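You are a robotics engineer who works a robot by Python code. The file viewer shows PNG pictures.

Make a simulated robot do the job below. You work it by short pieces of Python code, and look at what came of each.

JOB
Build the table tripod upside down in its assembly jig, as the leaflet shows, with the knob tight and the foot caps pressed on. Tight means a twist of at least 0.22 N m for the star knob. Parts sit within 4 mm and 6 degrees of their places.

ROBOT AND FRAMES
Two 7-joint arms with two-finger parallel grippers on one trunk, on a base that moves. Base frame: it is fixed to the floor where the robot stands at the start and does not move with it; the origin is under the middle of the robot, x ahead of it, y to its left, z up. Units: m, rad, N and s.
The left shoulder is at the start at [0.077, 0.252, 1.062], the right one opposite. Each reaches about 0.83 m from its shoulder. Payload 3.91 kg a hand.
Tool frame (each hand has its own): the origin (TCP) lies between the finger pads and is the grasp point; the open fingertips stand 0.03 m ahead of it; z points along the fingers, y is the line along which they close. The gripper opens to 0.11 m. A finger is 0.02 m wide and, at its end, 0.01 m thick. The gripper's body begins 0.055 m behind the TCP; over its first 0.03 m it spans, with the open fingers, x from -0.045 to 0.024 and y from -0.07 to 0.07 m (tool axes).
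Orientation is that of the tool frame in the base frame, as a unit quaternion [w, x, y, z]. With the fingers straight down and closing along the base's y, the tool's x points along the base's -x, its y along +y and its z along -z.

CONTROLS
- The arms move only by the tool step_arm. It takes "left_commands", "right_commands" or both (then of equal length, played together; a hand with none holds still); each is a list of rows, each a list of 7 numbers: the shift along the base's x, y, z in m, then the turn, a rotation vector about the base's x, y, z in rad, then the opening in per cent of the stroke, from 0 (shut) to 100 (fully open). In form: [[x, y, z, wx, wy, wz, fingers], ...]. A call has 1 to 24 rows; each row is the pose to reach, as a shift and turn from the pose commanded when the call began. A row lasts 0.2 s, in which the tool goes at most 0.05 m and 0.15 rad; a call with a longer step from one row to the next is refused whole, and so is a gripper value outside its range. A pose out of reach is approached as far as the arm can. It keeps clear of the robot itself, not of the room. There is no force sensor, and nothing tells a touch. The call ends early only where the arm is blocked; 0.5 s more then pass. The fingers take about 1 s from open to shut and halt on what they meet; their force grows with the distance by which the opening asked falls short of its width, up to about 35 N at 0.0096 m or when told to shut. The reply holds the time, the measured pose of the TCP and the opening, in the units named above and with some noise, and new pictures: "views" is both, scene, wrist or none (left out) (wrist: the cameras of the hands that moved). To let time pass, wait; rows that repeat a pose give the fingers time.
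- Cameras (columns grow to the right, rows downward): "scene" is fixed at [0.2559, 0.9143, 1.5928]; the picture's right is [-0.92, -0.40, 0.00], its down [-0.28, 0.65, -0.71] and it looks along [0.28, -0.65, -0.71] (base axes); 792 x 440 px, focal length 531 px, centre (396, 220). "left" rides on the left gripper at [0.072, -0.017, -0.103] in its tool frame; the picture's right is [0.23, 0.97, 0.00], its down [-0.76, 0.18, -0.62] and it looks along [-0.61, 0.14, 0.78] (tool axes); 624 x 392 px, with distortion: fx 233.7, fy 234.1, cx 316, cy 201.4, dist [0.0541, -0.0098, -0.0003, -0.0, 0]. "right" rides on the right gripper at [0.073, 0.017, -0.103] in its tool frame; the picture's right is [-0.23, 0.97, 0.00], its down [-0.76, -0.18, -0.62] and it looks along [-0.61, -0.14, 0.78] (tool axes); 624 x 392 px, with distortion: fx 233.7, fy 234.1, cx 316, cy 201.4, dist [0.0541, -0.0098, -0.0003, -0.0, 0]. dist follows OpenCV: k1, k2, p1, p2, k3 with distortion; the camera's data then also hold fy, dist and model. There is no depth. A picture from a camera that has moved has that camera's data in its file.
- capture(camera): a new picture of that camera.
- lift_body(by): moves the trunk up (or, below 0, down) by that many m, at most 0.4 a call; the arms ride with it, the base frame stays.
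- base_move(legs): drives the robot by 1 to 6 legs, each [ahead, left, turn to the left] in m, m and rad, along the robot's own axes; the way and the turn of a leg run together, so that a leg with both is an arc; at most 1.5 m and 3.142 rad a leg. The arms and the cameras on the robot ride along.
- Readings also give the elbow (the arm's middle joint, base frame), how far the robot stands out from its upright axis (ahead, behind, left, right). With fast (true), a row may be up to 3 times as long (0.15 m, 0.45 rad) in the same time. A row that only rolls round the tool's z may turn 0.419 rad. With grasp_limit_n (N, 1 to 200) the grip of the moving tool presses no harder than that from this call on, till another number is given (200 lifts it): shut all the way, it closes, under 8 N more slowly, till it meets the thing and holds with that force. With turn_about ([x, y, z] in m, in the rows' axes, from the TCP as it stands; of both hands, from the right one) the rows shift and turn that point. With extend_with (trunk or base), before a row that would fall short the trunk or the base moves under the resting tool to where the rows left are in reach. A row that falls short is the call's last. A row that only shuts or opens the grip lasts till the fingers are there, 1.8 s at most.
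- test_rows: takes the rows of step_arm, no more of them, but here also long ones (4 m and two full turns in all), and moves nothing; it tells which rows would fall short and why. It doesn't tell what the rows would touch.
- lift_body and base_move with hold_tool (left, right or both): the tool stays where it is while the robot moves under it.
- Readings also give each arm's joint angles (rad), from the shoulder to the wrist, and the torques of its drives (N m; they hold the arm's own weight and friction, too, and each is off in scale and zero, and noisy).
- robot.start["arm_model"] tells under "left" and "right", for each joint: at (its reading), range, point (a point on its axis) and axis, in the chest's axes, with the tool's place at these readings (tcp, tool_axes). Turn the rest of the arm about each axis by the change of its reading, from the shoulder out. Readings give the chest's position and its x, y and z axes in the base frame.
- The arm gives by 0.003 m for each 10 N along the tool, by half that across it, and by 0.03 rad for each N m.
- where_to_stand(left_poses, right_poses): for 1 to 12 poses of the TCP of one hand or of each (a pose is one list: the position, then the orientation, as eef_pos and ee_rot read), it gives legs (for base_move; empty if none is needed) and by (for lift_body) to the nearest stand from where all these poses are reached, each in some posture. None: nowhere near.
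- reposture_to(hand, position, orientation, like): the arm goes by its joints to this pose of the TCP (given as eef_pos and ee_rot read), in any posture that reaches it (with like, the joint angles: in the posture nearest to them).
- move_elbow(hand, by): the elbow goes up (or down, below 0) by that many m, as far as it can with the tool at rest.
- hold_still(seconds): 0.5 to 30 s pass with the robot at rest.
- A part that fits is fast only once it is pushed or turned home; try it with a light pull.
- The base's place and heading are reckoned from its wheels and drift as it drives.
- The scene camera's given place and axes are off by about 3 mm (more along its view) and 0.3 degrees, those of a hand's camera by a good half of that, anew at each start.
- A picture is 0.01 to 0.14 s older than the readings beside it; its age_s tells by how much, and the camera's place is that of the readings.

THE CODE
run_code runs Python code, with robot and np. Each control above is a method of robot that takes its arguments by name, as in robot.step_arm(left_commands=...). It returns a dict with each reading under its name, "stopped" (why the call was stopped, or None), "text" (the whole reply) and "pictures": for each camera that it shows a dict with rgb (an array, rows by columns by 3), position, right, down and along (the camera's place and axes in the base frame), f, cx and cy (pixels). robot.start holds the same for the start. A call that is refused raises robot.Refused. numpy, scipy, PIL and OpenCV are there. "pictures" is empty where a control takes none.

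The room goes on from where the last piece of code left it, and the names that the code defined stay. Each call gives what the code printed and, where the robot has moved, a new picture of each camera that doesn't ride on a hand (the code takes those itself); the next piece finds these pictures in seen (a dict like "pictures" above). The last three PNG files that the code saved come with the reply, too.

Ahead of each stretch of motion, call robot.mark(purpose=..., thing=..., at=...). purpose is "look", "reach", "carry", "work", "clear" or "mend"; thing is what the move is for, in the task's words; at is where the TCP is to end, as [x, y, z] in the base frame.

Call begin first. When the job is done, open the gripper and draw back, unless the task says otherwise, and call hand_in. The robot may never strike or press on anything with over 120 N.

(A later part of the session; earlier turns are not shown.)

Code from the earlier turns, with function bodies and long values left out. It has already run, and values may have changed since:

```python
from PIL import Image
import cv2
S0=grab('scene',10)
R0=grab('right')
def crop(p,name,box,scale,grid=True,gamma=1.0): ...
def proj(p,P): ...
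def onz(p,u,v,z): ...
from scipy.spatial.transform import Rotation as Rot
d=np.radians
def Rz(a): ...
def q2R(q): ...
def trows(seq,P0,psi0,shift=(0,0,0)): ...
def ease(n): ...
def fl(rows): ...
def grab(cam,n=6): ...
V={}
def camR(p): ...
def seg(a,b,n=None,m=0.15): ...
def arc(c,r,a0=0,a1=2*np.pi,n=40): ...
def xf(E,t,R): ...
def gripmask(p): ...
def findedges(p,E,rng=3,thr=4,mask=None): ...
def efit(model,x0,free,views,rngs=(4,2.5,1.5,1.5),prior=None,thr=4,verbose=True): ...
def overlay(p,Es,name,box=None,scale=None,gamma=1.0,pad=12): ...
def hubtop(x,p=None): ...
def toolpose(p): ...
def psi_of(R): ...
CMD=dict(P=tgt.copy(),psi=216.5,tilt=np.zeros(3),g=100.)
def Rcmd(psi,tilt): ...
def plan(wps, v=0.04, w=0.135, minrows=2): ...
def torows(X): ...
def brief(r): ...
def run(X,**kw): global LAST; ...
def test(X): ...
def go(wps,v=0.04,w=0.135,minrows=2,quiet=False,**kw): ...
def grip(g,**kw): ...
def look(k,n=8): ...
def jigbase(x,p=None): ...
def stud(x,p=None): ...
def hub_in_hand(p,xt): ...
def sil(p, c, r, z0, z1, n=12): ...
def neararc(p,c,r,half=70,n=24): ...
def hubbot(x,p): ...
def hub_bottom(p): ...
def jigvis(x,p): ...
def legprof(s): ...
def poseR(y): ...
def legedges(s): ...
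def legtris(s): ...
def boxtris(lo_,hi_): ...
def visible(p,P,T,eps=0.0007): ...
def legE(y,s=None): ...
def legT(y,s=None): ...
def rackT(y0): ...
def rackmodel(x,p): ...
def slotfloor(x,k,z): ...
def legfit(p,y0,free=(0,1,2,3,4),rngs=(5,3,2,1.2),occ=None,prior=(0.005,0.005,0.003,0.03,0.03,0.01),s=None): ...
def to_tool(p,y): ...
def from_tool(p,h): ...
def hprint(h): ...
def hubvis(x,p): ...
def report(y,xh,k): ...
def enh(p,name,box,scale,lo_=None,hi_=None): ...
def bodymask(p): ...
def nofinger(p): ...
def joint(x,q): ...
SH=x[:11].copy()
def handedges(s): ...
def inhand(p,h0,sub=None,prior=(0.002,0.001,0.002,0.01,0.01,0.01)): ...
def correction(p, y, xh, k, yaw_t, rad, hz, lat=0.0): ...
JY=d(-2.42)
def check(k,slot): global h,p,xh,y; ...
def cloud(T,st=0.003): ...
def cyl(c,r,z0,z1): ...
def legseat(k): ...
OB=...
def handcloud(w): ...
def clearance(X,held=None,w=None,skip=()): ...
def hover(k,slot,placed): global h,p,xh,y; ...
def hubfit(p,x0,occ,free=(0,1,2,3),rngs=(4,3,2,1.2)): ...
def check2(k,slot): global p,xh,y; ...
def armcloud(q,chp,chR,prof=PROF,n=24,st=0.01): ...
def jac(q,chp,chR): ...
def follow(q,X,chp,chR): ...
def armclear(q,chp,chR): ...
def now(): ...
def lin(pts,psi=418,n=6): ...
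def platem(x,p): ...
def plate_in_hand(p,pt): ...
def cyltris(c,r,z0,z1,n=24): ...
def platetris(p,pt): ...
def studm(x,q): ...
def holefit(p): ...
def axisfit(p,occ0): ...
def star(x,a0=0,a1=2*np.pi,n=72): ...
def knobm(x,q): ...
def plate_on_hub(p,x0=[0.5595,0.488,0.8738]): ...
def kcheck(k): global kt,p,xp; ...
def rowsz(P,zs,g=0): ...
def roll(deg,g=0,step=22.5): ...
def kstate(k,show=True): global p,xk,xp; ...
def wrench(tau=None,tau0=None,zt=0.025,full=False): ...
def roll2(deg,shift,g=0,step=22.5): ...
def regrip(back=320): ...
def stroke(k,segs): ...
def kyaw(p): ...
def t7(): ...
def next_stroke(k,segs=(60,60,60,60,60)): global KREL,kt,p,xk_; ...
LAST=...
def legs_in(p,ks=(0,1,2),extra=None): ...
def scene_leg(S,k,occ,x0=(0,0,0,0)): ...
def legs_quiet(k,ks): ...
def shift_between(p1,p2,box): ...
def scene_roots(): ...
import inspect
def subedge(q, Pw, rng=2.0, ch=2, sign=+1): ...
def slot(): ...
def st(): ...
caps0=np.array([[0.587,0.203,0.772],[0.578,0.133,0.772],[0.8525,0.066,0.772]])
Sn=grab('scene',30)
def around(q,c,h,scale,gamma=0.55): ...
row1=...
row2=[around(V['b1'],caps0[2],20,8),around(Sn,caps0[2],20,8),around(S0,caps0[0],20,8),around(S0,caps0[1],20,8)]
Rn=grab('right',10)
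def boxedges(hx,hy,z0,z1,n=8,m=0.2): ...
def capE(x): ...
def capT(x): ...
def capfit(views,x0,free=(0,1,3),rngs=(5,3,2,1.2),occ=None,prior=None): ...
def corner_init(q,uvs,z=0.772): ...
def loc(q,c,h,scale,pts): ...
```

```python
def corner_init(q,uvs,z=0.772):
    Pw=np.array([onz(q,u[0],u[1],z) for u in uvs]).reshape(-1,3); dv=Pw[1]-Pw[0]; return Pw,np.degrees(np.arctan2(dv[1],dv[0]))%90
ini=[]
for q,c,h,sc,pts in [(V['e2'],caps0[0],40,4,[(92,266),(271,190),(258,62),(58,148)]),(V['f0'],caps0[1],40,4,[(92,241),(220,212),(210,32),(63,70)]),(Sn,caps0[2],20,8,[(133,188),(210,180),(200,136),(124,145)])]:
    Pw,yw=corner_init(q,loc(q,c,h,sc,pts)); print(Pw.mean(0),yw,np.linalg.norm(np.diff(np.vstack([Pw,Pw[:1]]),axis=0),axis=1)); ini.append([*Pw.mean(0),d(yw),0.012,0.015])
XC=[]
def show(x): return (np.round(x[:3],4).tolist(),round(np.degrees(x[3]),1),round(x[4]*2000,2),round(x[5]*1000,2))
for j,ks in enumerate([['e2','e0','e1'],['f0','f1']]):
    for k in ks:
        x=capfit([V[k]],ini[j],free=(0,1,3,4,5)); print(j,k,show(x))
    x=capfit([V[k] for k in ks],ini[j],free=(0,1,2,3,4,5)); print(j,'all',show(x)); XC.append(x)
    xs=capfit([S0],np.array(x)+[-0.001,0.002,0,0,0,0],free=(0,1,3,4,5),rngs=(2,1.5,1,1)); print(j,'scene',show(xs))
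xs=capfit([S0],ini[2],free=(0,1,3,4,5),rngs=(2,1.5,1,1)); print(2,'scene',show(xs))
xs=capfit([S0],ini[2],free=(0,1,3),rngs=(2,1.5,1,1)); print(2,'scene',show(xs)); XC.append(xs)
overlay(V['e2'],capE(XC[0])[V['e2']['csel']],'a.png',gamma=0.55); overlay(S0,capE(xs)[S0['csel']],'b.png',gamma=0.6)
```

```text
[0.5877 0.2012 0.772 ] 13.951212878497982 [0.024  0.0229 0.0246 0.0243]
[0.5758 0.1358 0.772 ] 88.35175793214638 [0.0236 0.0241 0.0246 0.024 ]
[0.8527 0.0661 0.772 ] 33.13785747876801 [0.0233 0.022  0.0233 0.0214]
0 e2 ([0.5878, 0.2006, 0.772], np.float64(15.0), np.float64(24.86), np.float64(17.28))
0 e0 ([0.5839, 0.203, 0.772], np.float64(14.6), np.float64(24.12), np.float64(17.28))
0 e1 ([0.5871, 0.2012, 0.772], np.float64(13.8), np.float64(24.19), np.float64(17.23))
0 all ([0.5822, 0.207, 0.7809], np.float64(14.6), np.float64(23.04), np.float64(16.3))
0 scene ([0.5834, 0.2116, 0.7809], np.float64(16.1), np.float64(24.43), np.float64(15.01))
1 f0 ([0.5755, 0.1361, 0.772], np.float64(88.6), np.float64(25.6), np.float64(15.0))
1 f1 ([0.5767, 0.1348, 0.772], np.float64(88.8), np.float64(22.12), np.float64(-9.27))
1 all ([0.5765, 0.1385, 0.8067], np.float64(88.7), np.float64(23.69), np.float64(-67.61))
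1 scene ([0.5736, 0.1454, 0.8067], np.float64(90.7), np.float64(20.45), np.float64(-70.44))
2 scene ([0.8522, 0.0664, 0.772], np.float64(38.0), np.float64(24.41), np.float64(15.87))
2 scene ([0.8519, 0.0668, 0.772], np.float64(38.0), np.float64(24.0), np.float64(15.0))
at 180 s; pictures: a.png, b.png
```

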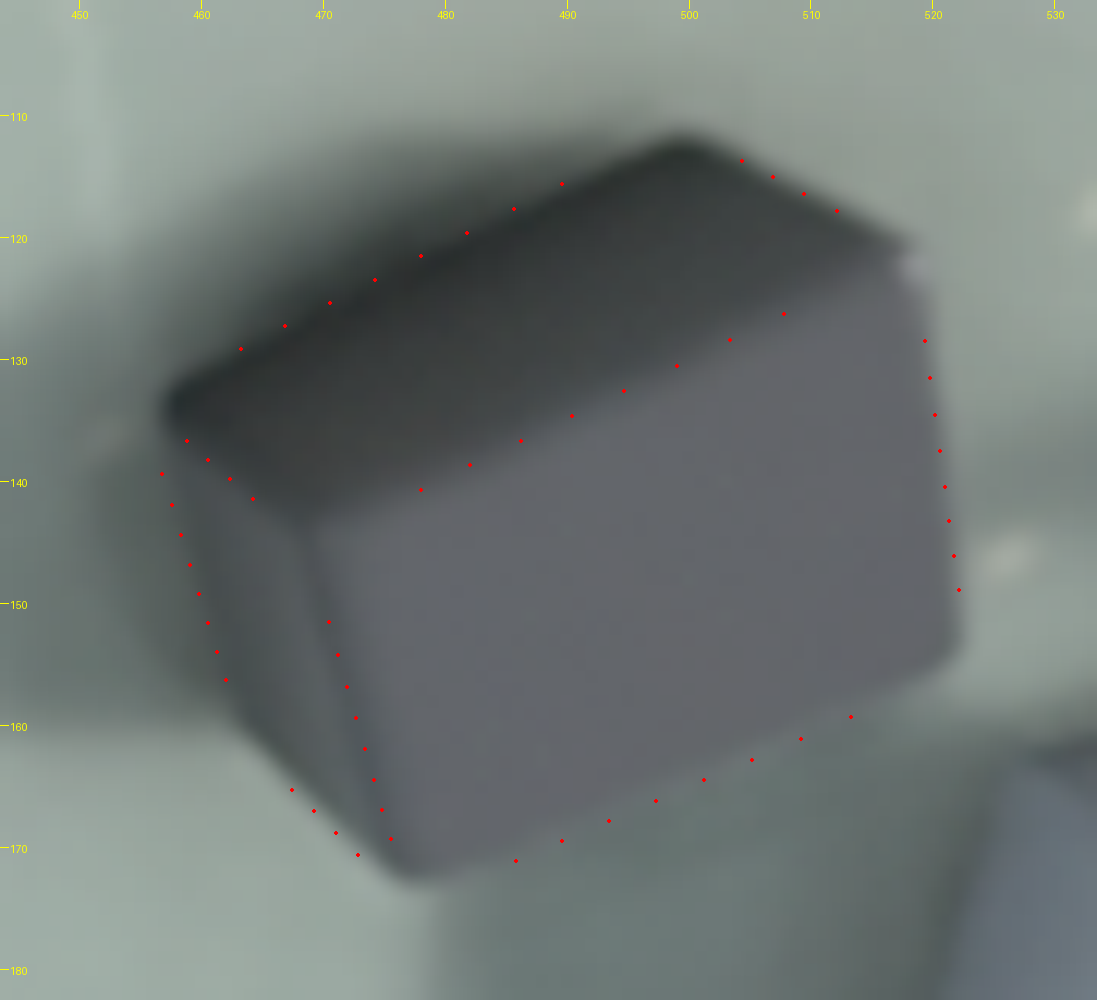

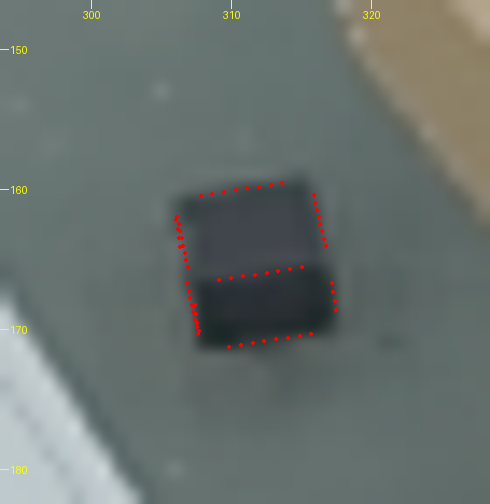

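```python
CAP=[np.array([0.5860,0.2025,0.7745,d(14.5),0.012,0.017]),np.array([0.5760,0.1355,0.7745,d(-1.3),0.012,0.017]),np.array([0.8520,0.0675,0.7745,d(37.5),0.012,0.017])]
def pose(P,psi,tilt=(0,0,0)):
    q=Rot.from_matrix(Rcmd(psi,np.array(tilt,float))).as_quat(); return [*map(float,P),float(q[3]),*map(float,q[:3])]
def tiltv(dirdeg,deg): # fingers lean towards dirdeg
    return d(deg)*np.array([np.sin(d(dirdeg)),-np.cos(d(dirdeg)),0])
print(Rcmd(0,tiltv(0,20))[:,2])
for psi in (127.5,217.5,307.5,397.5):
    r=robot.where_to_stand(left_poses=[pose([0.852,0.0675,0.792],psi),pose([0.852,0.0675,0.86],psi)]); print(psi,r['text'][:300])
for psi in (217.5,307.5):
  for td,tl in [(0,0),(-52.5,10),(-52.5,20),(-52.5,30)]:
    X=np.array([np.r_[0.56,0.488,1.0,CMD['psi'],40,0,0,0],np.r_[0.7,0.25,0.98,psi,40,tiltv(td,tl)/2],np.r_[0.852,0.0675,0.792,psi,40,tiltv(td,tl)]])
    print(psi,tl,test(X)[:420])
```

```text
[ 0.342   0.     -0.9397]
127.5 legs: [[0.225, -0.3, 0.0]]
by: 0.0
217.5 legs: [[0.225, -0.3, 0.0]]
by: 0.0
307.5 legs: [[0.225, -0.3, 0.0]]
by: 0.0
397.5 legs: [[0.225, -0.3, 0.0]]
by: 0.0
217.5 0 left hand would fall short: row 3 (row 3: the arm is stretched; short by 0.087 m and 0.0 rad; no clear posture reaches the last pose from here; it does with the base 0.1 m ahead and 0.0 to the left and the trunk moved by -0.15; with extend_with the robot looks for a place from which the rows are in reach)
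217.5 10 left hand would fall short: row 3 (row 3: the arm is stretched; short by 0.054 m and 0.017 rad; the last pose is in reach with the trunk moved by -0.2 m; with extend_with the robot looks for a place from which the rows are in reach)
217.5 20 left hand would fall short: row 3 (row 3: the arm is stretched; short by 0.018 m and 0.017 rad; the last pose is in reach with the trunk moved by -0.05 m; with extend_with the robot looks for a place from which the rows are in reach)
217.5 30 every row is in reach
307.5 0 left hand would fall short: row 3 (row 3: the arm is stretched; short by 0.086 m and 0.0 rad; no clear posture reaches the last pose from here; it does with the base 0.1 m ahead and 0.0 to the left and the trunk moved by -0.15; with extend_with the robot looks for a place from which the rows are in reach)
307.5 10 left hand would fall short: row 3 (row 3: the arm is stretched; short by 0.051 m and 0.017 rad; the last pose is in reach with the trunk moved by -0.2 m; with extend_with the robot looks for a place from which the rows are in reach)
307.5 20 left hand would fall short: row 3 (row 3: the arm is stretched; short by 0.013 m and 0.0 rad; the last pose is in reach with the trunk moved by -0.05 m; with extend_with the robot looks for a place from which the rows are in reach)
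307.5 30 every row is in reach
at 180 s; pictures: scene
```

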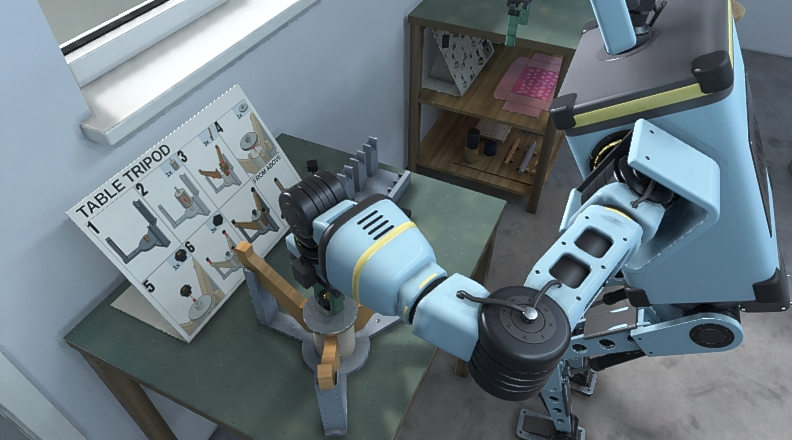

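```python
OB['knob']=cloud(cyltris([0.5597,0.4882],0.018,0.874,0.935),0.004)
for j,c in enumerate(CAP): OB['cap%d'%j]=cloud(capT(c),0.004)
def armpath(X,q=None):
    q0,chp,chR=now(); Q=follow(q0 if q is None else q,X,chp,chR)
    for i in sorted(set(np.linspace(0,len(X)-1,8).round().astype(int))): print('  ',i,X[i][:4].round(3),armclear(Q[i],chp,chR),Q[i].round(2))
    return Q
sv=dict(CMD); CMD['P']=np.array([0.5593,0.4878,0.9229]); CMD['g']=42
X=plan([([0.5596,0.486,0.975],None,42),([0.572,0.40,0.985],255,42),([0.586,0.25,0.90],280,42),([0.586,0.2025,0.835],284.5,42),([0.586,0.2025,0.792],284.5,42)])
CMD.update(sv)
clearance(X); print(test(X)); Q=armpath(X)
```

```text
13 rows
   ('hand', 'stud') [(0, 19)]
   ('hand', 'knob') [(0, 5), (1, 13), (2, 21)]
   ('hand', 'rack') [(11, 23), (12, 22)]
   ('hand', 'cap0') [(11, 12), (12, 11)]
every row is in reach
   0 [  0.559   0.488   0.943 247.15 ] ('leg1', 124, array([0.266, 0.573, 1.093])) [ 2.52  1.38 -1.81  1.76 -1.47  1.69 -1.59]
   2 [  0.566   0.446   0.983 250.476] ('leg1', 164, array([0.288, 0.564, 1.11 ])) [ 2.57  1.3  -1.77  1.79 -1.41  1.76 -1.41]
   3 [  0.571   0.409   0.985 253.966] ('leg2', 159, array([0.306, 0.556, 1.117])) [ 2.57  1.23 -1.77  1.83 -1.38  1.74 -1.25]
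   5 [  0.579   0.339   0.968 264.539] ('leg2', 135, array([0.343, 0.536, 1.127])) [ 2.53  1.1  -1.78  1.9  -1.36  1.65 -0.88]
   7 [  0.585   0.279   0.926 275.752] ('leg2', 103, array([0.381, 0.51 , 1.125])) [ 2.45  0.97 -1.82  1.94 -1.4   1.52 -0.53]
   9 [  0.586   0.224   0.876 282.557] ('leg2', 79, array([0.418, 0.479, 1.113])) [ 2.36  0.84 -1.86  1.95 -1.47  1.41 -0.27]
   10 [  0.586   0.204   0.845 284.359] ('leg2', 64, array([0.433, 0.464, 1.101])) [ 2.31  0.78 -1.88  1.94 -1.52  1.35 -0.18]
   12 [  0.586   0.202   0.792 284.5  ] ('leg2', 33, array([0.441, 0.458, 1.077])) [ 2.22  0.75 -1.93  1.91 -1.61  1.26 -0.16]
at 180 s; pictures: scene
```

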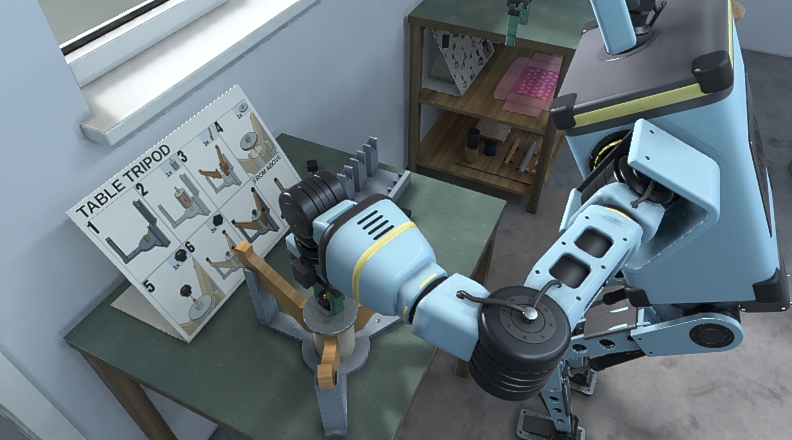

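```python
robot.mark(purpose='clear',thing='star knob',at=[0.5596,0.486,0.975])
run(np.array([np.r_[0.5593,0.4881,0.9229,CMD['psi']+0.6,0,0,0,0],np.r_[0.5593,0.4881,0.9229,CMD['psi']+0.6,42,0,0,0]]))
print(LAST['left_gripper_width'],LAST['left_joint torques'],'slot',slot())
pk=look('m4')
robot.mark(purpose='reach',thing='foot cap',at=[0.586,0.2025,0.792])
go([([0.5596,0.486,0.975],None,42),([0.572,0.40,0.985],255,42),([0.586,0.26,0.91],280,42),([0.586,0.2025,0.835],284.5,42)])
print(armclear(*now()))
p=look('n0'); x=capfit([p],CAP[0],free=(0,1,3,4,5),rngs=(6,4,2,1.2)); print(show(x))
overlay(p,capE(x)[p['csel']],'a.png',pad=60,gamma=0.6)
```

```text
0.0464 [11.35, -4.92, 8.55, 0.82, 0.02, 0.15, -0.16] slot -0.25
m4 tcp [0.5593 0.4874 0.9234] -cmd [-0.0015 -0.7007  0.5381] rot err [0.0024 0.0031 0.0014] w 0.0464
   time_s: 183.2
   left_eef_pos: [0.5852, 0.201, 0.8345]
   left_ee_rot: [0.0, 0.791, -0.611, -0.003]
   left_gripper_width: 0.0464
   left_joint angles: [2.339, 0.759, -1.939, 1.943, -1.51, 1.311, -0.166]
   left_joint torques: [15.97, -0.47, 8.05, 0.78, -0.1, 0.0, -0.2]
   left_elbow: [0.4362, 0.4608, 1.1034]
   left joints allow a turn about the tool's z of: [2.793, -3.142]
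   chest position: [0.1618, -0.0002, 1.0716]
('leg2', 61, array([0.437, 0.46 , 1.103]))
n0 tcp [0.586  0.1999 0.8336] -cmd [ 0.0378 -2.5569 -1.4203] rot err [0.0022 0.0039 0.0029] w 0.0464
([0.593, 0.2017, 0.7745], np.float64(19.3), np.float64(13.84), np.float64(439571948.06))
at 183 s; pictures: scene, a.png
```

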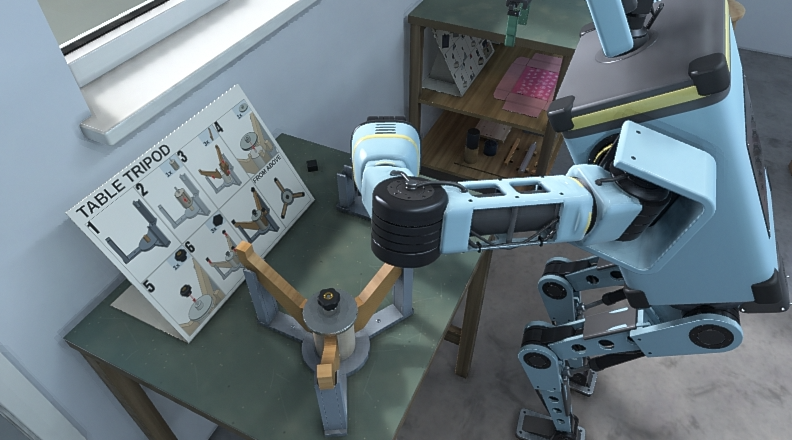

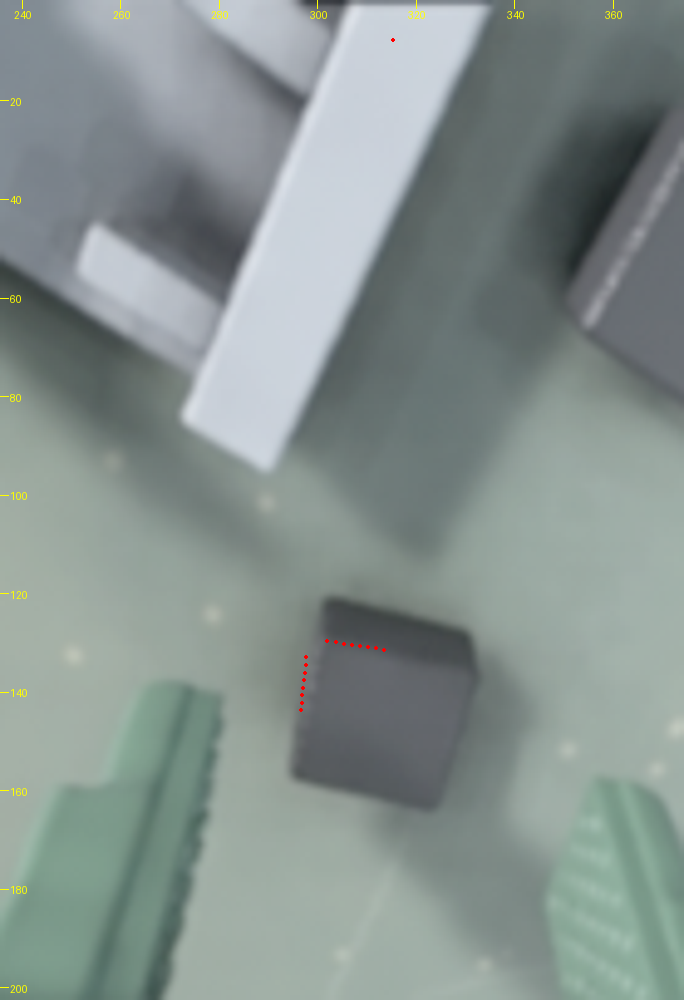

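```python
pn=nofinger(p)
PR=[0.005,0.005,0.003,0.1,0.001,0.002]
x=capfit([pn],CAP[0],free=(0,1,3,4,5),rngs=(6,4,2,1.2),prior=PR); print(show(x))
print('cap top in tool',(p['R'].T@(x[:3]-p['tcp'])*1000).round(1),'rel world',((x[:3]-p['tcp'])*1000).round(1),'psi meas',psi_of(p['R']))
overlay(pn,capE(x)[pn['csel']],'a.png',pad=20,gamma=0.6)
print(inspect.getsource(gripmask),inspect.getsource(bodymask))
```

```text
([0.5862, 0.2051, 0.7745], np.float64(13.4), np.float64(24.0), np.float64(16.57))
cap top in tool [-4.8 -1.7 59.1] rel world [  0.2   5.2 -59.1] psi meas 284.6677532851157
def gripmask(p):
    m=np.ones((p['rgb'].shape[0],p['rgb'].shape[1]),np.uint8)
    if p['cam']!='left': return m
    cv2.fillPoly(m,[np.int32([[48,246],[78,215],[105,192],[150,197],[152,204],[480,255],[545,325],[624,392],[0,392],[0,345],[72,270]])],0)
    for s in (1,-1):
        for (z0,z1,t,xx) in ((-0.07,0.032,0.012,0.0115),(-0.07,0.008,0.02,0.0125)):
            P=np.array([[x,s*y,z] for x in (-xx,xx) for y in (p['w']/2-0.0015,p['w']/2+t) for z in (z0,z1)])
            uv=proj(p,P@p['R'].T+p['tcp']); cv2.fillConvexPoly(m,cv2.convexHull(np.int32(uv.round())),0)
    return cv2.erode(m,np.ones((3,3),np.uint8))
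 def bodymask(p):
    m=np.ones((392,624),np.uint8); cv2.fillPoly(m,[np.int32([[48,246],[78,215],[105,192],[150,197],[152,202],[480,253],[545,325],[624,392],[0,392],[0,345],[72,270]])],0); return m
at 183 s; pictures: a.png
```

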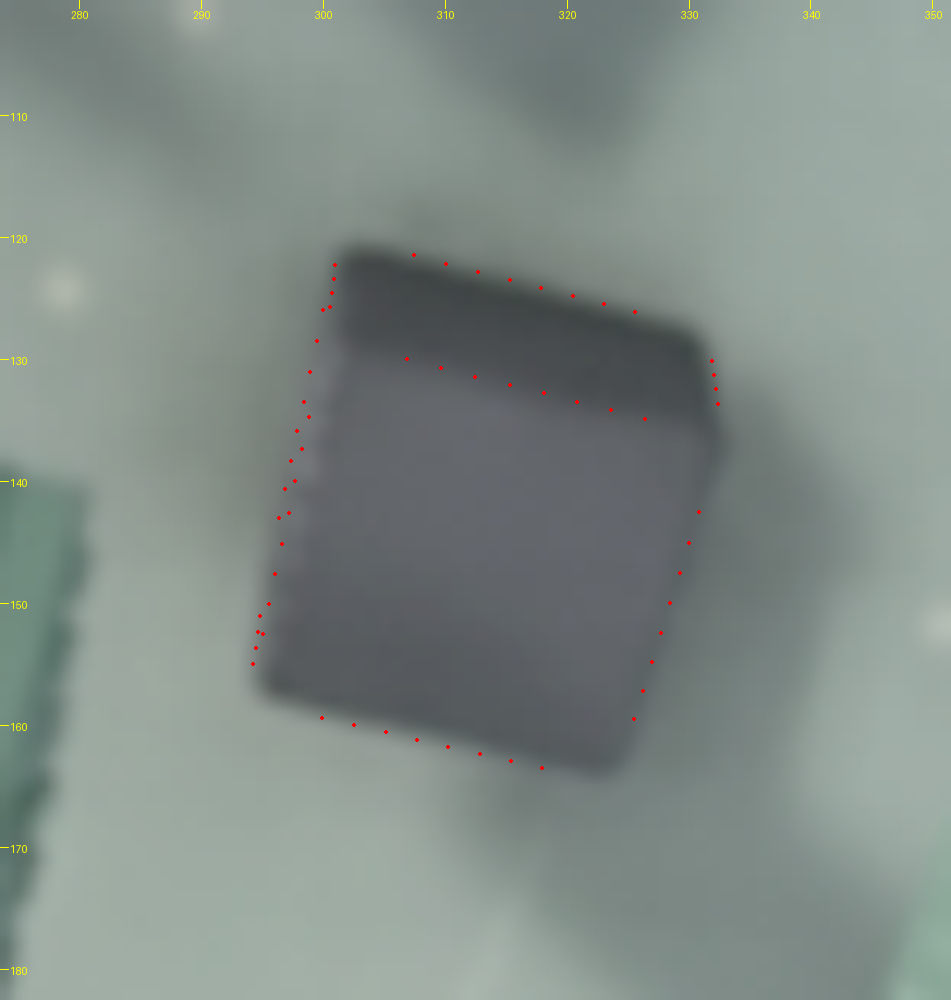

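```python
robot.mark(purpose='reach',thing='foot cap',at=[0.586,0.2055,0.7935])
go([([0.586,0.2052,0.812],283.6,36),([0.586,0.2055,0.7935],283.4,32)],v=0.025)
print(armclear(*now()))
p=look('n1'); pn=nofinger(p)
x=capfit([pn],x,free=(0,1,3,4,5),rngs=(6,4,2,1.2),prior=PR); print(show(x))
ct=(p['R'].T@(x[:3]-p['tcp'])*1000).round(1); print('cap top in tool',ct)
overlay(pn,capE(x)[pn['csel']],'a.png',pad=30,gamma=0.6)
if abs(ct[0])<3 and abs(ct[1])<3.5:
    grip(0); p=look('n2'); crop(p,'b.png',(260,115,370,215),9,gamma=0.6)
```

```text
time_s: 184.5
   left_eef_pos: [0.5865, 0.2044, 0.7921]
   left_ee_rot: [0.001, 0.784, -0.621, -0.003]
   left_gripper_width: 0.0351
   left_joint angles: [2.262, 0.744, -1.984, 1.909, -1.583, 1.236, -0.192]
   left_joint torques: [16.06, -0.21, 7.81, 1.2, -0.07, 0.03, -0.08]
   left_elbow: [0.4442, 0.4603, 1.0863]
   left joints allow a turn about the tool's z of: [2.793, -3.142]
   chest position: [0.1603, 0.0006, 1.0758]
('leg2', 38, array([0.441, 0.457, 1.087]))
n1 tcp [0.5866 0.2034 0.7945] -cmd [ 0.639  -2.0647  1.024 ] rot err [ 0.001   0.0048 -0.0023] w 0.0351
([0.5846, 0.2061, 0.7745], np.float64(12.9), np.float64(24.51), np.float64(16.26))
cap top in tool [-3.   1.3 20. ]
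at 184 s; pictures: scene, a.png
```

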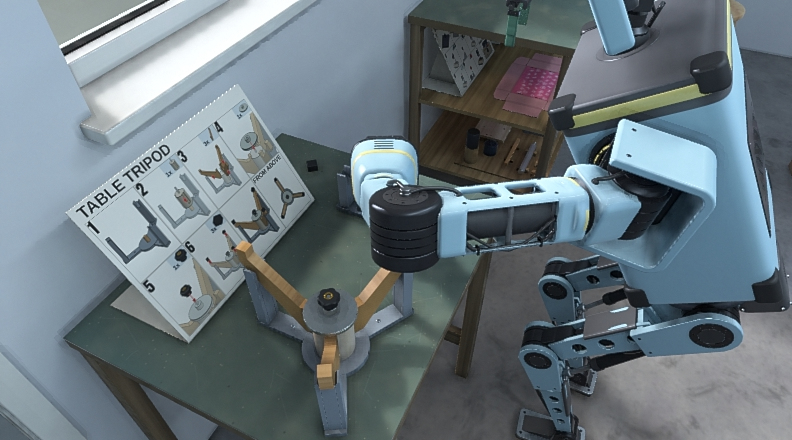

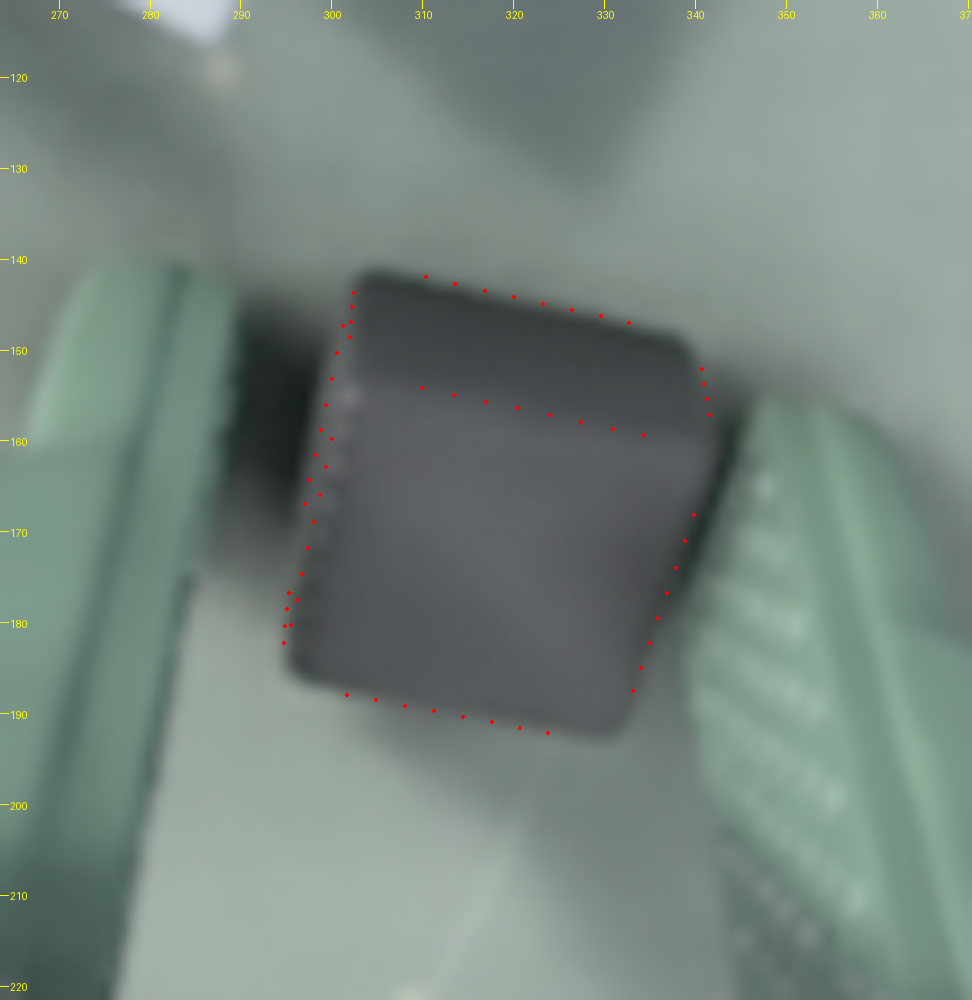

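```python
grip(0); p=look('n2'); pn=nofinger(p)
def cap_in_hand(p,c0=(-0.0014,0,0.0176,0,0.012,0.0165),free=(0,1,2,3),rngs=(3,2,1.5,1.2),extra=(0,0),prior=None):
    # c: x,y,ztop (tool), yaw, half, height, pitch(about tool y), roll(about tool x)
    pn=nofinger(p); F=np.diag([1.,-1,-1])
    def pose_(c): return p['tcp']+p['R']@np.array(c[:3]),p['R']@Rot.from_rotvec([c[7],c[6],0]).as_matrix()@F@Rz(c[3])
    def E_(c): t,R_=pose_(c); return xf(boxedges(c[4],c[4],-c[5],0,n=12),t,R_)
    c=np.r_[c0,extra][:8]; t,R_=pose_(c); T=boxtris([-c[4],-c[4],-c[5]],[c[4],c[4],0])@R_.T+t
    E0=boxedges(c[4],c[4],-c[5],0,n=12); sel=visible(pn,E_(c)[:,:3],T,eps=0.0005)
    sel&=~((abs(E0[:,3])>0.9)&(E0[:,2]<-1e-4))   # lower side edges are hidden by the pads
    c=efit(lambda c,q:E_(c)[sel],c,free,[pn],rngs=rngs,prior=prior or [0.004,0.004,0.002,0.05,0.0005,0.001,0.05,0.05],verbose=False)
    return c,E_(c)[sel]
def shc(c): return 'xyz %s yaw %.1f w %.2f h %.2f pitch %.1f roll %.1f'%((c[:3]*1000).round(2),np.degrees(c[3]),c[4]*2000,c[5]*1000,np.degrees(c[6]),np.degrees(c[7]))
c,E=cap_in_hand(p); print(shc(c))
c2,E=cap_in_hand(p,free=(0,1,2,3,5)); print(shc(c2))
overlay(pn,E,'a.png',pad=25,gamma=0.6)
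```

```text
width 0.024
n2 tcp [0.5879 0.2025 0.7944] -cmd [ 1.9336 -3.0466  0.8716] rot err [ 0.0062 -0.0041 -0.0018] w 0.024
xyz [-2.61  0.32 19.55] yaw 1.8 w 24.00 h 16.50 pitch 0.0 roll 0.0
xyz [-3.03  0.41 20.03] yaw 1.4 w 24.00 h 17.14 pitch 0.0 roll 0.0
at 185 s; pictures: scene, a.png
```

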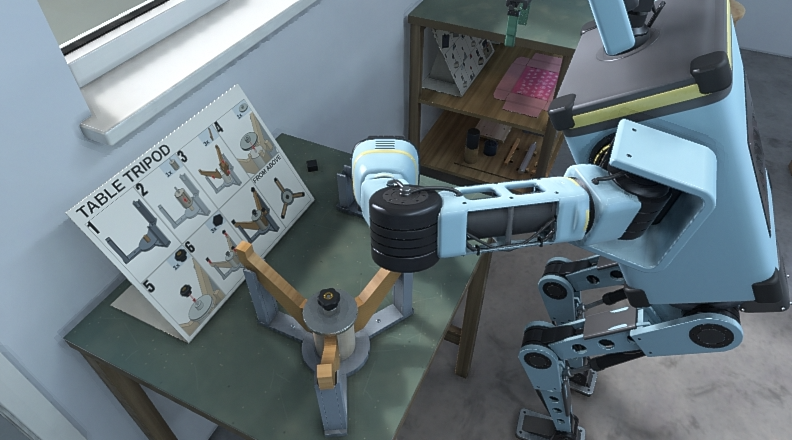

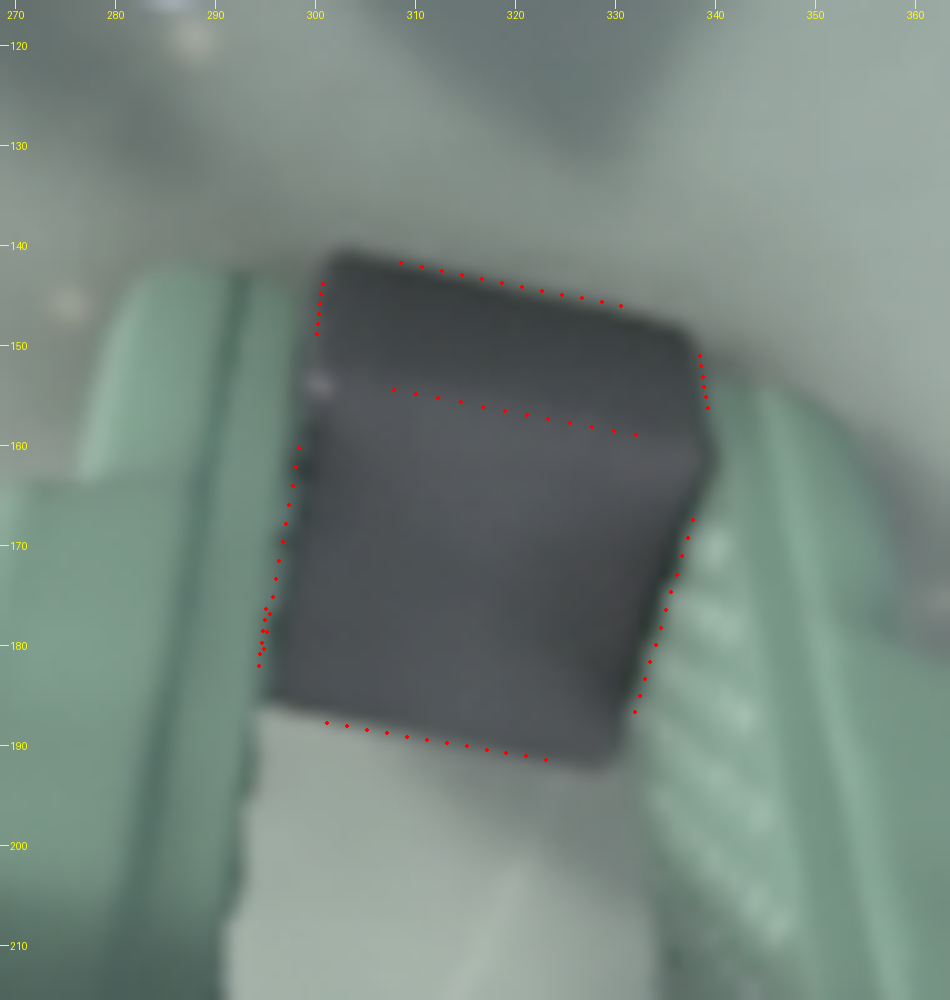

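```python
zs_=[robot.capture(camera='left') for i in range(1)]
print([k for k in zs_[0].keys()])
zread=LAST['left_eef_pos'][2]; print('z at grasp',zread)
pgr=p; cgr=c2.copy()
held=cloud(boxtris([-0.0145,-0.012,0.018],[0.0105,0.012,0.036]),0.003)
del OB['cap0']
wps=[([0.586,0.2075,0.83],None,0),([0.583,0.27,0.94],285,0),([0.555,0.44,1.012],291,0),([0.505,0.592,1.016],296.5,0),([0.488,0.6252,1.012],297.6,0)]
X=plan(wps); clearance(X,held,0.024); print(test(X)); Q=armpath(X)
```

```text
['stopped', 'text', 'taken', 'pictures']
z at grasp 0.792
15 rows
   ('hand', 'rack') [(0, 26)]
   ('held', 'rack') [(0, 27)]
   ('held', 'leg1') [(13, 25), (14, 22)]
   ('hand', 'leg1') [(14, 28)]
every row is in reach
   0 [  0.586   0.206   0.815 283.4  ] ('leg2', 48, array([0.437, 0.461, 1.097])) [ 2.3   0.76 -1.97  1.93 -1.55  1.27 -0.19]
   2 [  0.585   0.229   0.89  283.899] ('leg2', 91, array([0.413, 0.481, 1.128])) [ 2.44  0.84 -1.91  1.95 -1.42  1.4  -0.26]
   4 [  0.582   0.281   0.949 285.325] ('leg2', 125, array([0.376, 0.51 , 1.143])) [ 2.55  0.97 -1.87  1.94 -1.34  1.53 -0.37]
   6 [  0.573   0.349   0.988 287.664] ('leg2', 154, array([0.332, 0.539, 1.141])) [ 2.64  1.12 -1.86  1.9  -1.31  1.67 -0.5 ]
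   8 [  0.559   0.423   1.01  290.386] ('leg2', 182, array([0.292, 0.56 , 1.129])) [ 2.71  1.26 -1.85  1.83 -1.34  1.78 -0.64]
   10 [  0.539   0.499   1.014 293.165] ('leg1', 171, array([0.255, 0.575, 1.109])) [ 2.75  1.39 -1.85  1.74 -1.41  1.87 -0.81]
   12 [  0.513   0.574   1.016 295.866] ('leg1', 159, array([0.226, 0.582, 1.091])) [ 2.78  1.5  -1.84  1.62 -1.5   1.95 -0.99]
   14 [  0.488   0.625   1.012 297.6  ] ('leg1', 155, array([0.208, 0.585, 1.079])) [ 2.81  1.56 -1.83  1.53 -1.58  1.98 -1.13]
at 185 s; pictures: scene
```

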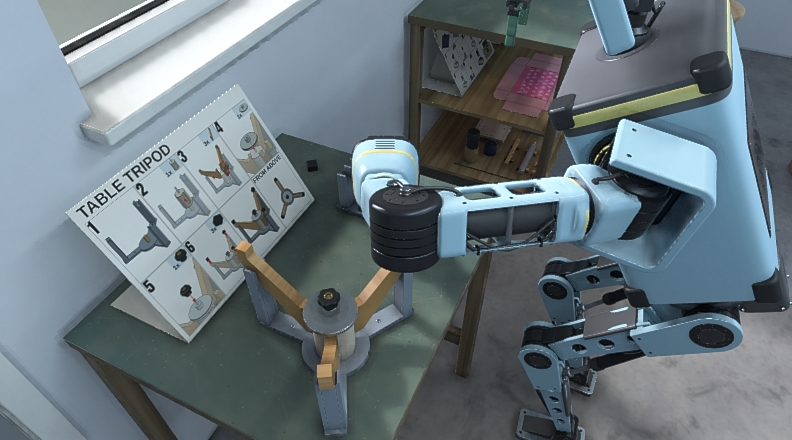

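```python
robot.mark(purpose='carry',thing='foot cap',at=[0.488,0.6252,0.975])
go(wps)
p=look('n3'); c,E=cap_in_hand(p,cgr[:6],free=(0,1,2,3)); print(shc(c))
crop(p,'a.png',(250,60,390,210),7,gamma=0.7)
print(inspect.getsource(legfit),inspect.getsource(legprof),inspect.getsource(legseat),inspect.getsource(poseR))
```

```text
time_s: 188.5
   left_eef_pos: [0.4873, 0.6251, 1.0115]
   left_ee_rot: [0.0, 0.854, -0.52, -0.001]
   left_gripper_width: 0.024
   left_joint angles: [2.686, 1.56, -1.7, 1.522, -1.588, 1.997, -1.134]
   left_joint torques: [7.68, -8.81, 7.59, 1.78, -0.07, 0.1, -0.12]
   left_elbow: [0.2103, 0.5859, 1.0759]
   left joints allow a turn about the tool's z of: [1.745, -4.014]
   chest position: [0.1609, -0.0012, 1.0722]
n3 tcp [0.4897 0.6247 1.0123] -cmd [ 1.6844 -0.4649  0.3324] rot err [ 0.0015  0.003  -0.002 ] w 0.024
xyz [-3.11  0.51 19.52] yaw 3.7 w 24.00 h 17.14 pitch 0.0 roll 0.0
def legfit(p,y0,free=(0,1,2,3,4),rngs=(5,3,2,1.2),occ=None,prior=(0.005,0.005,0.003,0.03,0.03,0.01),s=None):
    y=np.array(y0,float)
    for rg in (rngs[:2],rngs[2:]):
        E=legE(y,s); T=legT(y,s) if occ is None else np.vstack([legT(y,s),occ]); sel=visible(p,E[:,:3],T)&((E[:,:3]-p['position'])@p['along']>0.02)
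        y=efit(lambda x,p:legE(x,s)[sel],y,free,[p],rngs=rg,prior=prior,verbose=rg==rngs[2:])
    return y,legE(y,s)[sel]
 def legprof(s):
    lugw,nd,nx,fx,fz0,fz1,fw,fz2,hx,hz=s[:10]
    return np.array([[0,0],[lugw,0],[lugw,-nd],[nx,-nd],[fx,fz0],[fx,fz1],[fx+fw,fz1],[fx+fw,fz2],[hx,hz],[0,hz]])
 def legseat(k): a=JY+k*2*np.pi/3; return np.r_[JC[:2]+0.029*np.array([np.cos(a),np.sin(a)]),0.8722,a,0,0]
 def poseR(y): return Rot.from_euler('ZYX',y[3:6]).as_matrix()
at 188 s; pictures: scene, a.png
```

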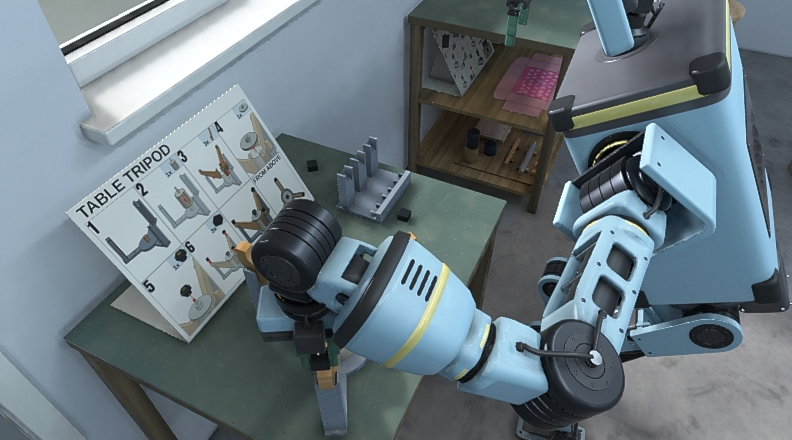

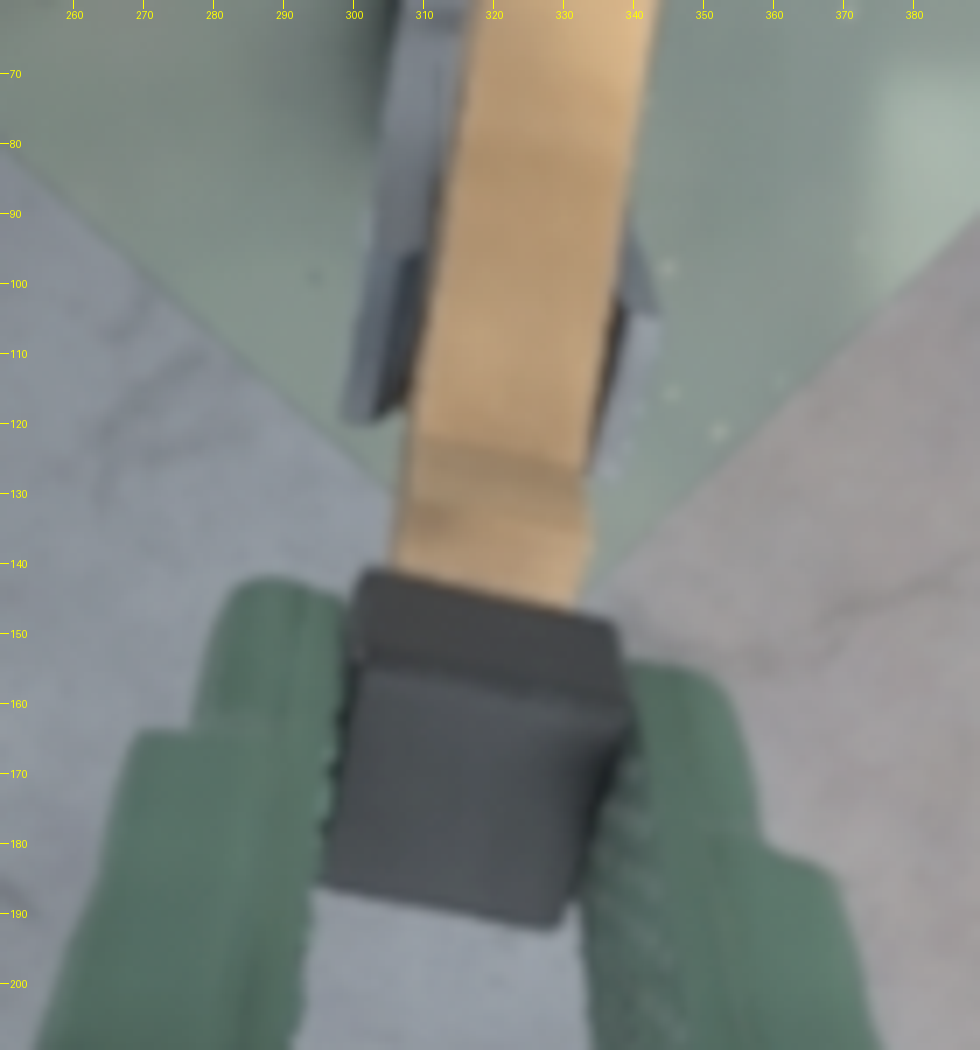

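```python
def capworld(p,c):
    F=np.diag([1.,-1,-1]); return p['tcp']+p['R']@np.array(c[:3]),p['R']@Rot.from_rotvec([c[7],c[6],0]).as_matrix()@F@Rz(c[3])
def capTw(p,c,gr=0.0):
    t,R_=capworld(p,c); return boxtris([-c[4]-gr,-c[4]-gr,-c[5]-gr],[c[4]+gr,c[4]+gr,gr])@R_.T+t
FT=np.array([SH[3]+SH[6]/2,0,SH[5]])
def foot_rel(p,k,c,free=(0,1,3),dz=0.0,rngs=(3,2,1.5,1.2),rmin=0.06):
    # foot fitted with its height fixed by the arm's reading; result in tool axes
    a=JY+k*2*np.pi/3; ft0=legseat(k)[:3]+Rz(a)@FT; ft0[2]=0.9535+dz+(p['tcp'][2]-p['tcp_read'][2])+0.0
    def Y(x): y=np.r_[0,0,0,x[3],0,0]; y[:3]=x[:3]-poseR(y)@FT; return y
    x=np.r_[ft0[:2]+(p['tcp']-p['tcp_read'])[:2],ft0[2],a]; E0=legedges(SH)
    for rg in (rngs[:2],rngs[2:]):
        E=legE(Y(x)); sel=visible(p,E[:,:3],np.vstack([legT(Y(x)),capTw(p,c,0.0012)]))&(E0[:,0]>rmin)&(E0[:,2]>0.0637-(0.1177-E0[:,0])*0.87-0.003)
        x=efit(lambda x,q:legE(Y(x))[sel],x,free,[p],rngs=rg,prior=[0.004,0.004,0.003,0.05],verbose=False,thr=2.5)
    ft=p['R'].T@(x[:3]-p['tcp']); yaw=(np.degrees(x[3])-psi_of(p['R'])+45)%90-45
    return ft,yaw,legE(Y(x))[sel]
c=cgr.copy()
for fr,dz in (((0,1,3),0),((0,1,3),-0.002),((0,1,2,3),0)):
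    ft,yw,E=foot_rel(p,1,c,fr,dz); print(fr,dz,'foot in tool',(ft*1000).round(2),'yaw',round(yw,2))
t,R_=capworld(p,c); Ec=xf(boxedges(c[4],c[4],-c[5],0,n=12),t,R_); Ec=Ec[visible(p,Ec[:,:3],capTw(p,c),eps=0.0005)]
overlay(p,[E,Ec],'a.png',box=(285,100,355,200),gamma=0.8)
S=grab('scene',30); crop(S,'b.png',(295,335,355,400),15,gamma=0.6)
```

```text
(0, 1, 3) 0 foot in tool [-1.58  1.9  58.01] yaw 1.09
(0, 1, 3) -0.002 foot in tool [-2.23  2.09 60.01] yaw 1.09
(0, 1, 2, 3) 0 foot in tool [-1.26  1.8  57.09] yaw 1.08
at 188 s; pictures: a.png, b.png
```

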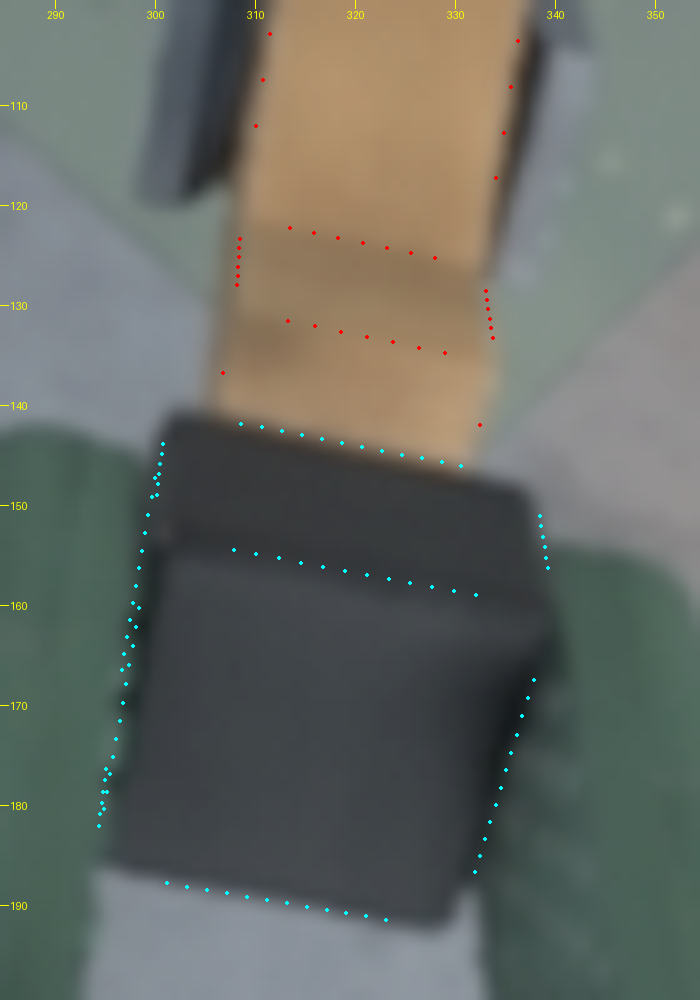

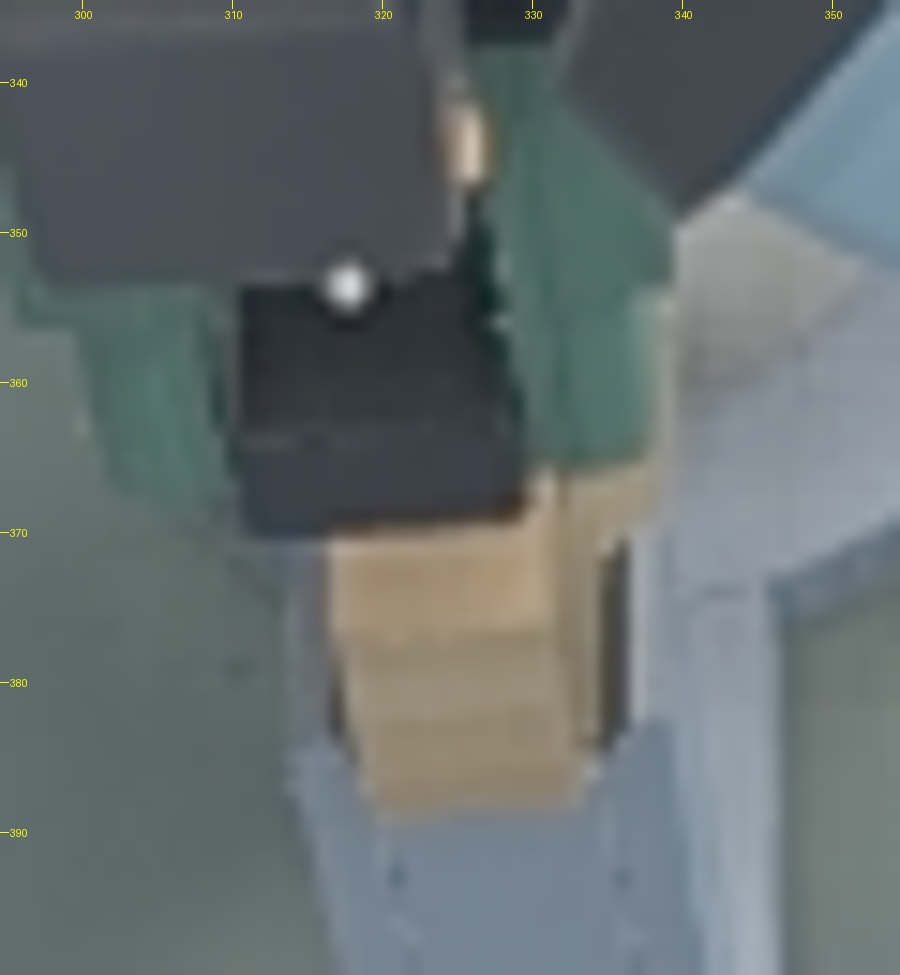

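```python
def issil(p,E,T,px=1.3):
    # keep points that lie on the outline of the mesh T in the picture
    uv=proj(p,E[:,:3]); t=proj(p,E[:,:3]+1e-4*E[:,3:])-uv; t/=np.linalg.norm(t,axis=1)[:,None]+1e-12; n=np.stack([t[:,1],-t[:,0]],1)
    sc=8; U=proj(p,T.reshape(-1,3)).reshape(-1,3,2); o=uv.min(0)-6; sz=((uv.max(0)+6-o)*sc).astype(int); m=np.zeros((sz[1],sz[0]),np.uint8)
    for tr in U: cv2.fillConvexPoly(m,np.int32(((tr-o)*sc).round()),1)
    def ins(q): k=np.int32(((q-o)*sc).round()); return m[k[:,1],k[:,0]]>0
    return ins(uv+0.3*n)!=ins(uv-0.3*n)
def footE(k,x):
    y=np.r_[0,0,0,x[3],0,0]; y[:3]=np.array(x[:3])-poseR(y)@FT; return y
pr_=legprof(SH); h_=SH[10]; EF=[]
for i,n_ in ((3,40),(4,8),(5,10),(6,10),(7,40)):
    a_,b_=pr_[i],pr_[i+1]
    for sg in (1,-1): EF.append(seg([a_[0],sg*h_,a_[1]],[b_[0],sg*h_,b_[1]],n_,0.12 if n_<20 else 0.03))
NS=sum(len(e_) for e_ in EF)
for i in (4,5,6): EF.append(seg([pr_[i][0],-h_,pr_[i][1]],[pr_[i][0],h_,pr_[i][1]],10,0.2))
EF=np.vstack(EF); CROSS=np.arange(len(EF))>=NS
def FE(x): y=footE(0,x); return xf(EF,y[:3],poseR(y))
def footfit(p,x0,occ,free=(0,1,3),rngs=(3,2,1.5,1.2),rmin=0.075,useall=False,thr=2.5):
    x=np.array(x0,float)
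    for rg in (rngs[:2],rngs[2:]):
        E=FE(x); T=legT(footE(0,x)); sel=visible(p,E[:,:3],np.vstack([T,occ]))&(EF[:,0]>rmin)
        if not useall: sel&=(issil(p,E,T)|CROSS)&((EF[:,2]>0.0637-(0.1177-EF[:,0])*0.87-0.003)|(EF[:,0]>0.135))
        x=efit(lambda x,q:FE(x)[sel],x,free,[p],rngs=rg,prior=[0.004,0.004,0.003,0.05],verbose=False,thr=thr)
    return x,FE(x)[sel]
def foot_rel(p,k,c,gap,free=(0,1,3),ft0=None):
    a=JY+k*2*np.pi/3; t,R_=capworld(p,c); bot=t-R_[:,2]*c[5]
    x0=np.r_[bot[:2] if ft0 is None else ft0,bot[2]-gap,a]
    x,E=footfit(p,x0,capTw(p,c,0.0012),free); dv=x[:3]-bot
    return dv,(np.degrees(x[3])-np.degrees(np.arctan2(R_[1,0],R_[0,0]))+45)%90-45,E,x
def rt(k,dv): return (Rz(JY+k*2*np.pi/3).T@dv*1000).round(2)
for gap in (0.021,0.023,0.025):
    dv,yw,E,xf_=foot_rel(p,1,c,gap); print('hand gap',gap,'foot-cap radial,tang',rt(1,dv),'yaw',round(yw,2))
dv,yw,E,xf_=foot_rel(p,1,c,0.023,(0,1,2,3)); print('free',rt(1,dv),yw)
overlay(p,[E,Ec],'a.png',box=(285,90,355,200),gamma=0.8)
# scene
a1=JY+2*np.pi/3+d(0.55)
capx=np.r_[0.4862,0.629,0.9535+0.023+0.017,a1,0.012,0.017]
occh=boxtris([-0.045,-0.07,-0.085],[0.024,0.07,-0.055])@p['R'].T+p['tcp']
xs_,Es=footfit(S,np.r_[0.4862,0.629,0.9535,a1],capT(capx+[0,0,0,0,0.002,0.002]),rngs=(2,1.5,1,1),rmin=0.11,useall=True); print('scene foot',xs_)
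E0=boxedges(0.012,0.012,-0.017,0,n=12); selc=(E0[:,0]>0.0119)&((E0[:,2]<-0.0169)|(abs(E0[:,5])>0.9))
def CE(x): return xf(E0,np.array(x[:3]),Rz(x[3]))[selc]
for gap in (0.021,0.023,0.025):
    x_=capx.copy(); x_[2]=0.9535+gap+0.017; x_=efit(lambda x,q:CE(x),x_,[0,1],[S],rngs=(2,1.5,1,1),verbose=False); print('scene gap',gap,rt(1,xs_[:3]-x_[:3]+[0,0,0.017]))
overlay(S,[Es,CE(x_)],'b.png',box=(300,350,345,395),gamma=0.6,scale=20)
```

```text
hand gap 0.021 foot-cap radial,tang [ -1.35   1.6  -21.  ] yaw -0.42
hand gap 0.023 foot-cap radial,tang [ -0.62   1.93 -23.  ] yaw -0.41
hand gap 0.025 foot-cap radial,tang [  0.1    2.25 -25.  ] yaw -0.39
free [ -4.21   0.34 -13.42] -0.44988875252573735
scene foot [0.4858 0.6261 0.9535 2.1065]
scene gap 0.021 [  0.8    1.82 -21.  ]
scene gap 0.023 [ -0.33   1.59 -23.  ]
scene gap 0.025 [ -1.46   1.36 -25.  ]
at 188 s; pictures: a.png, b.png
```

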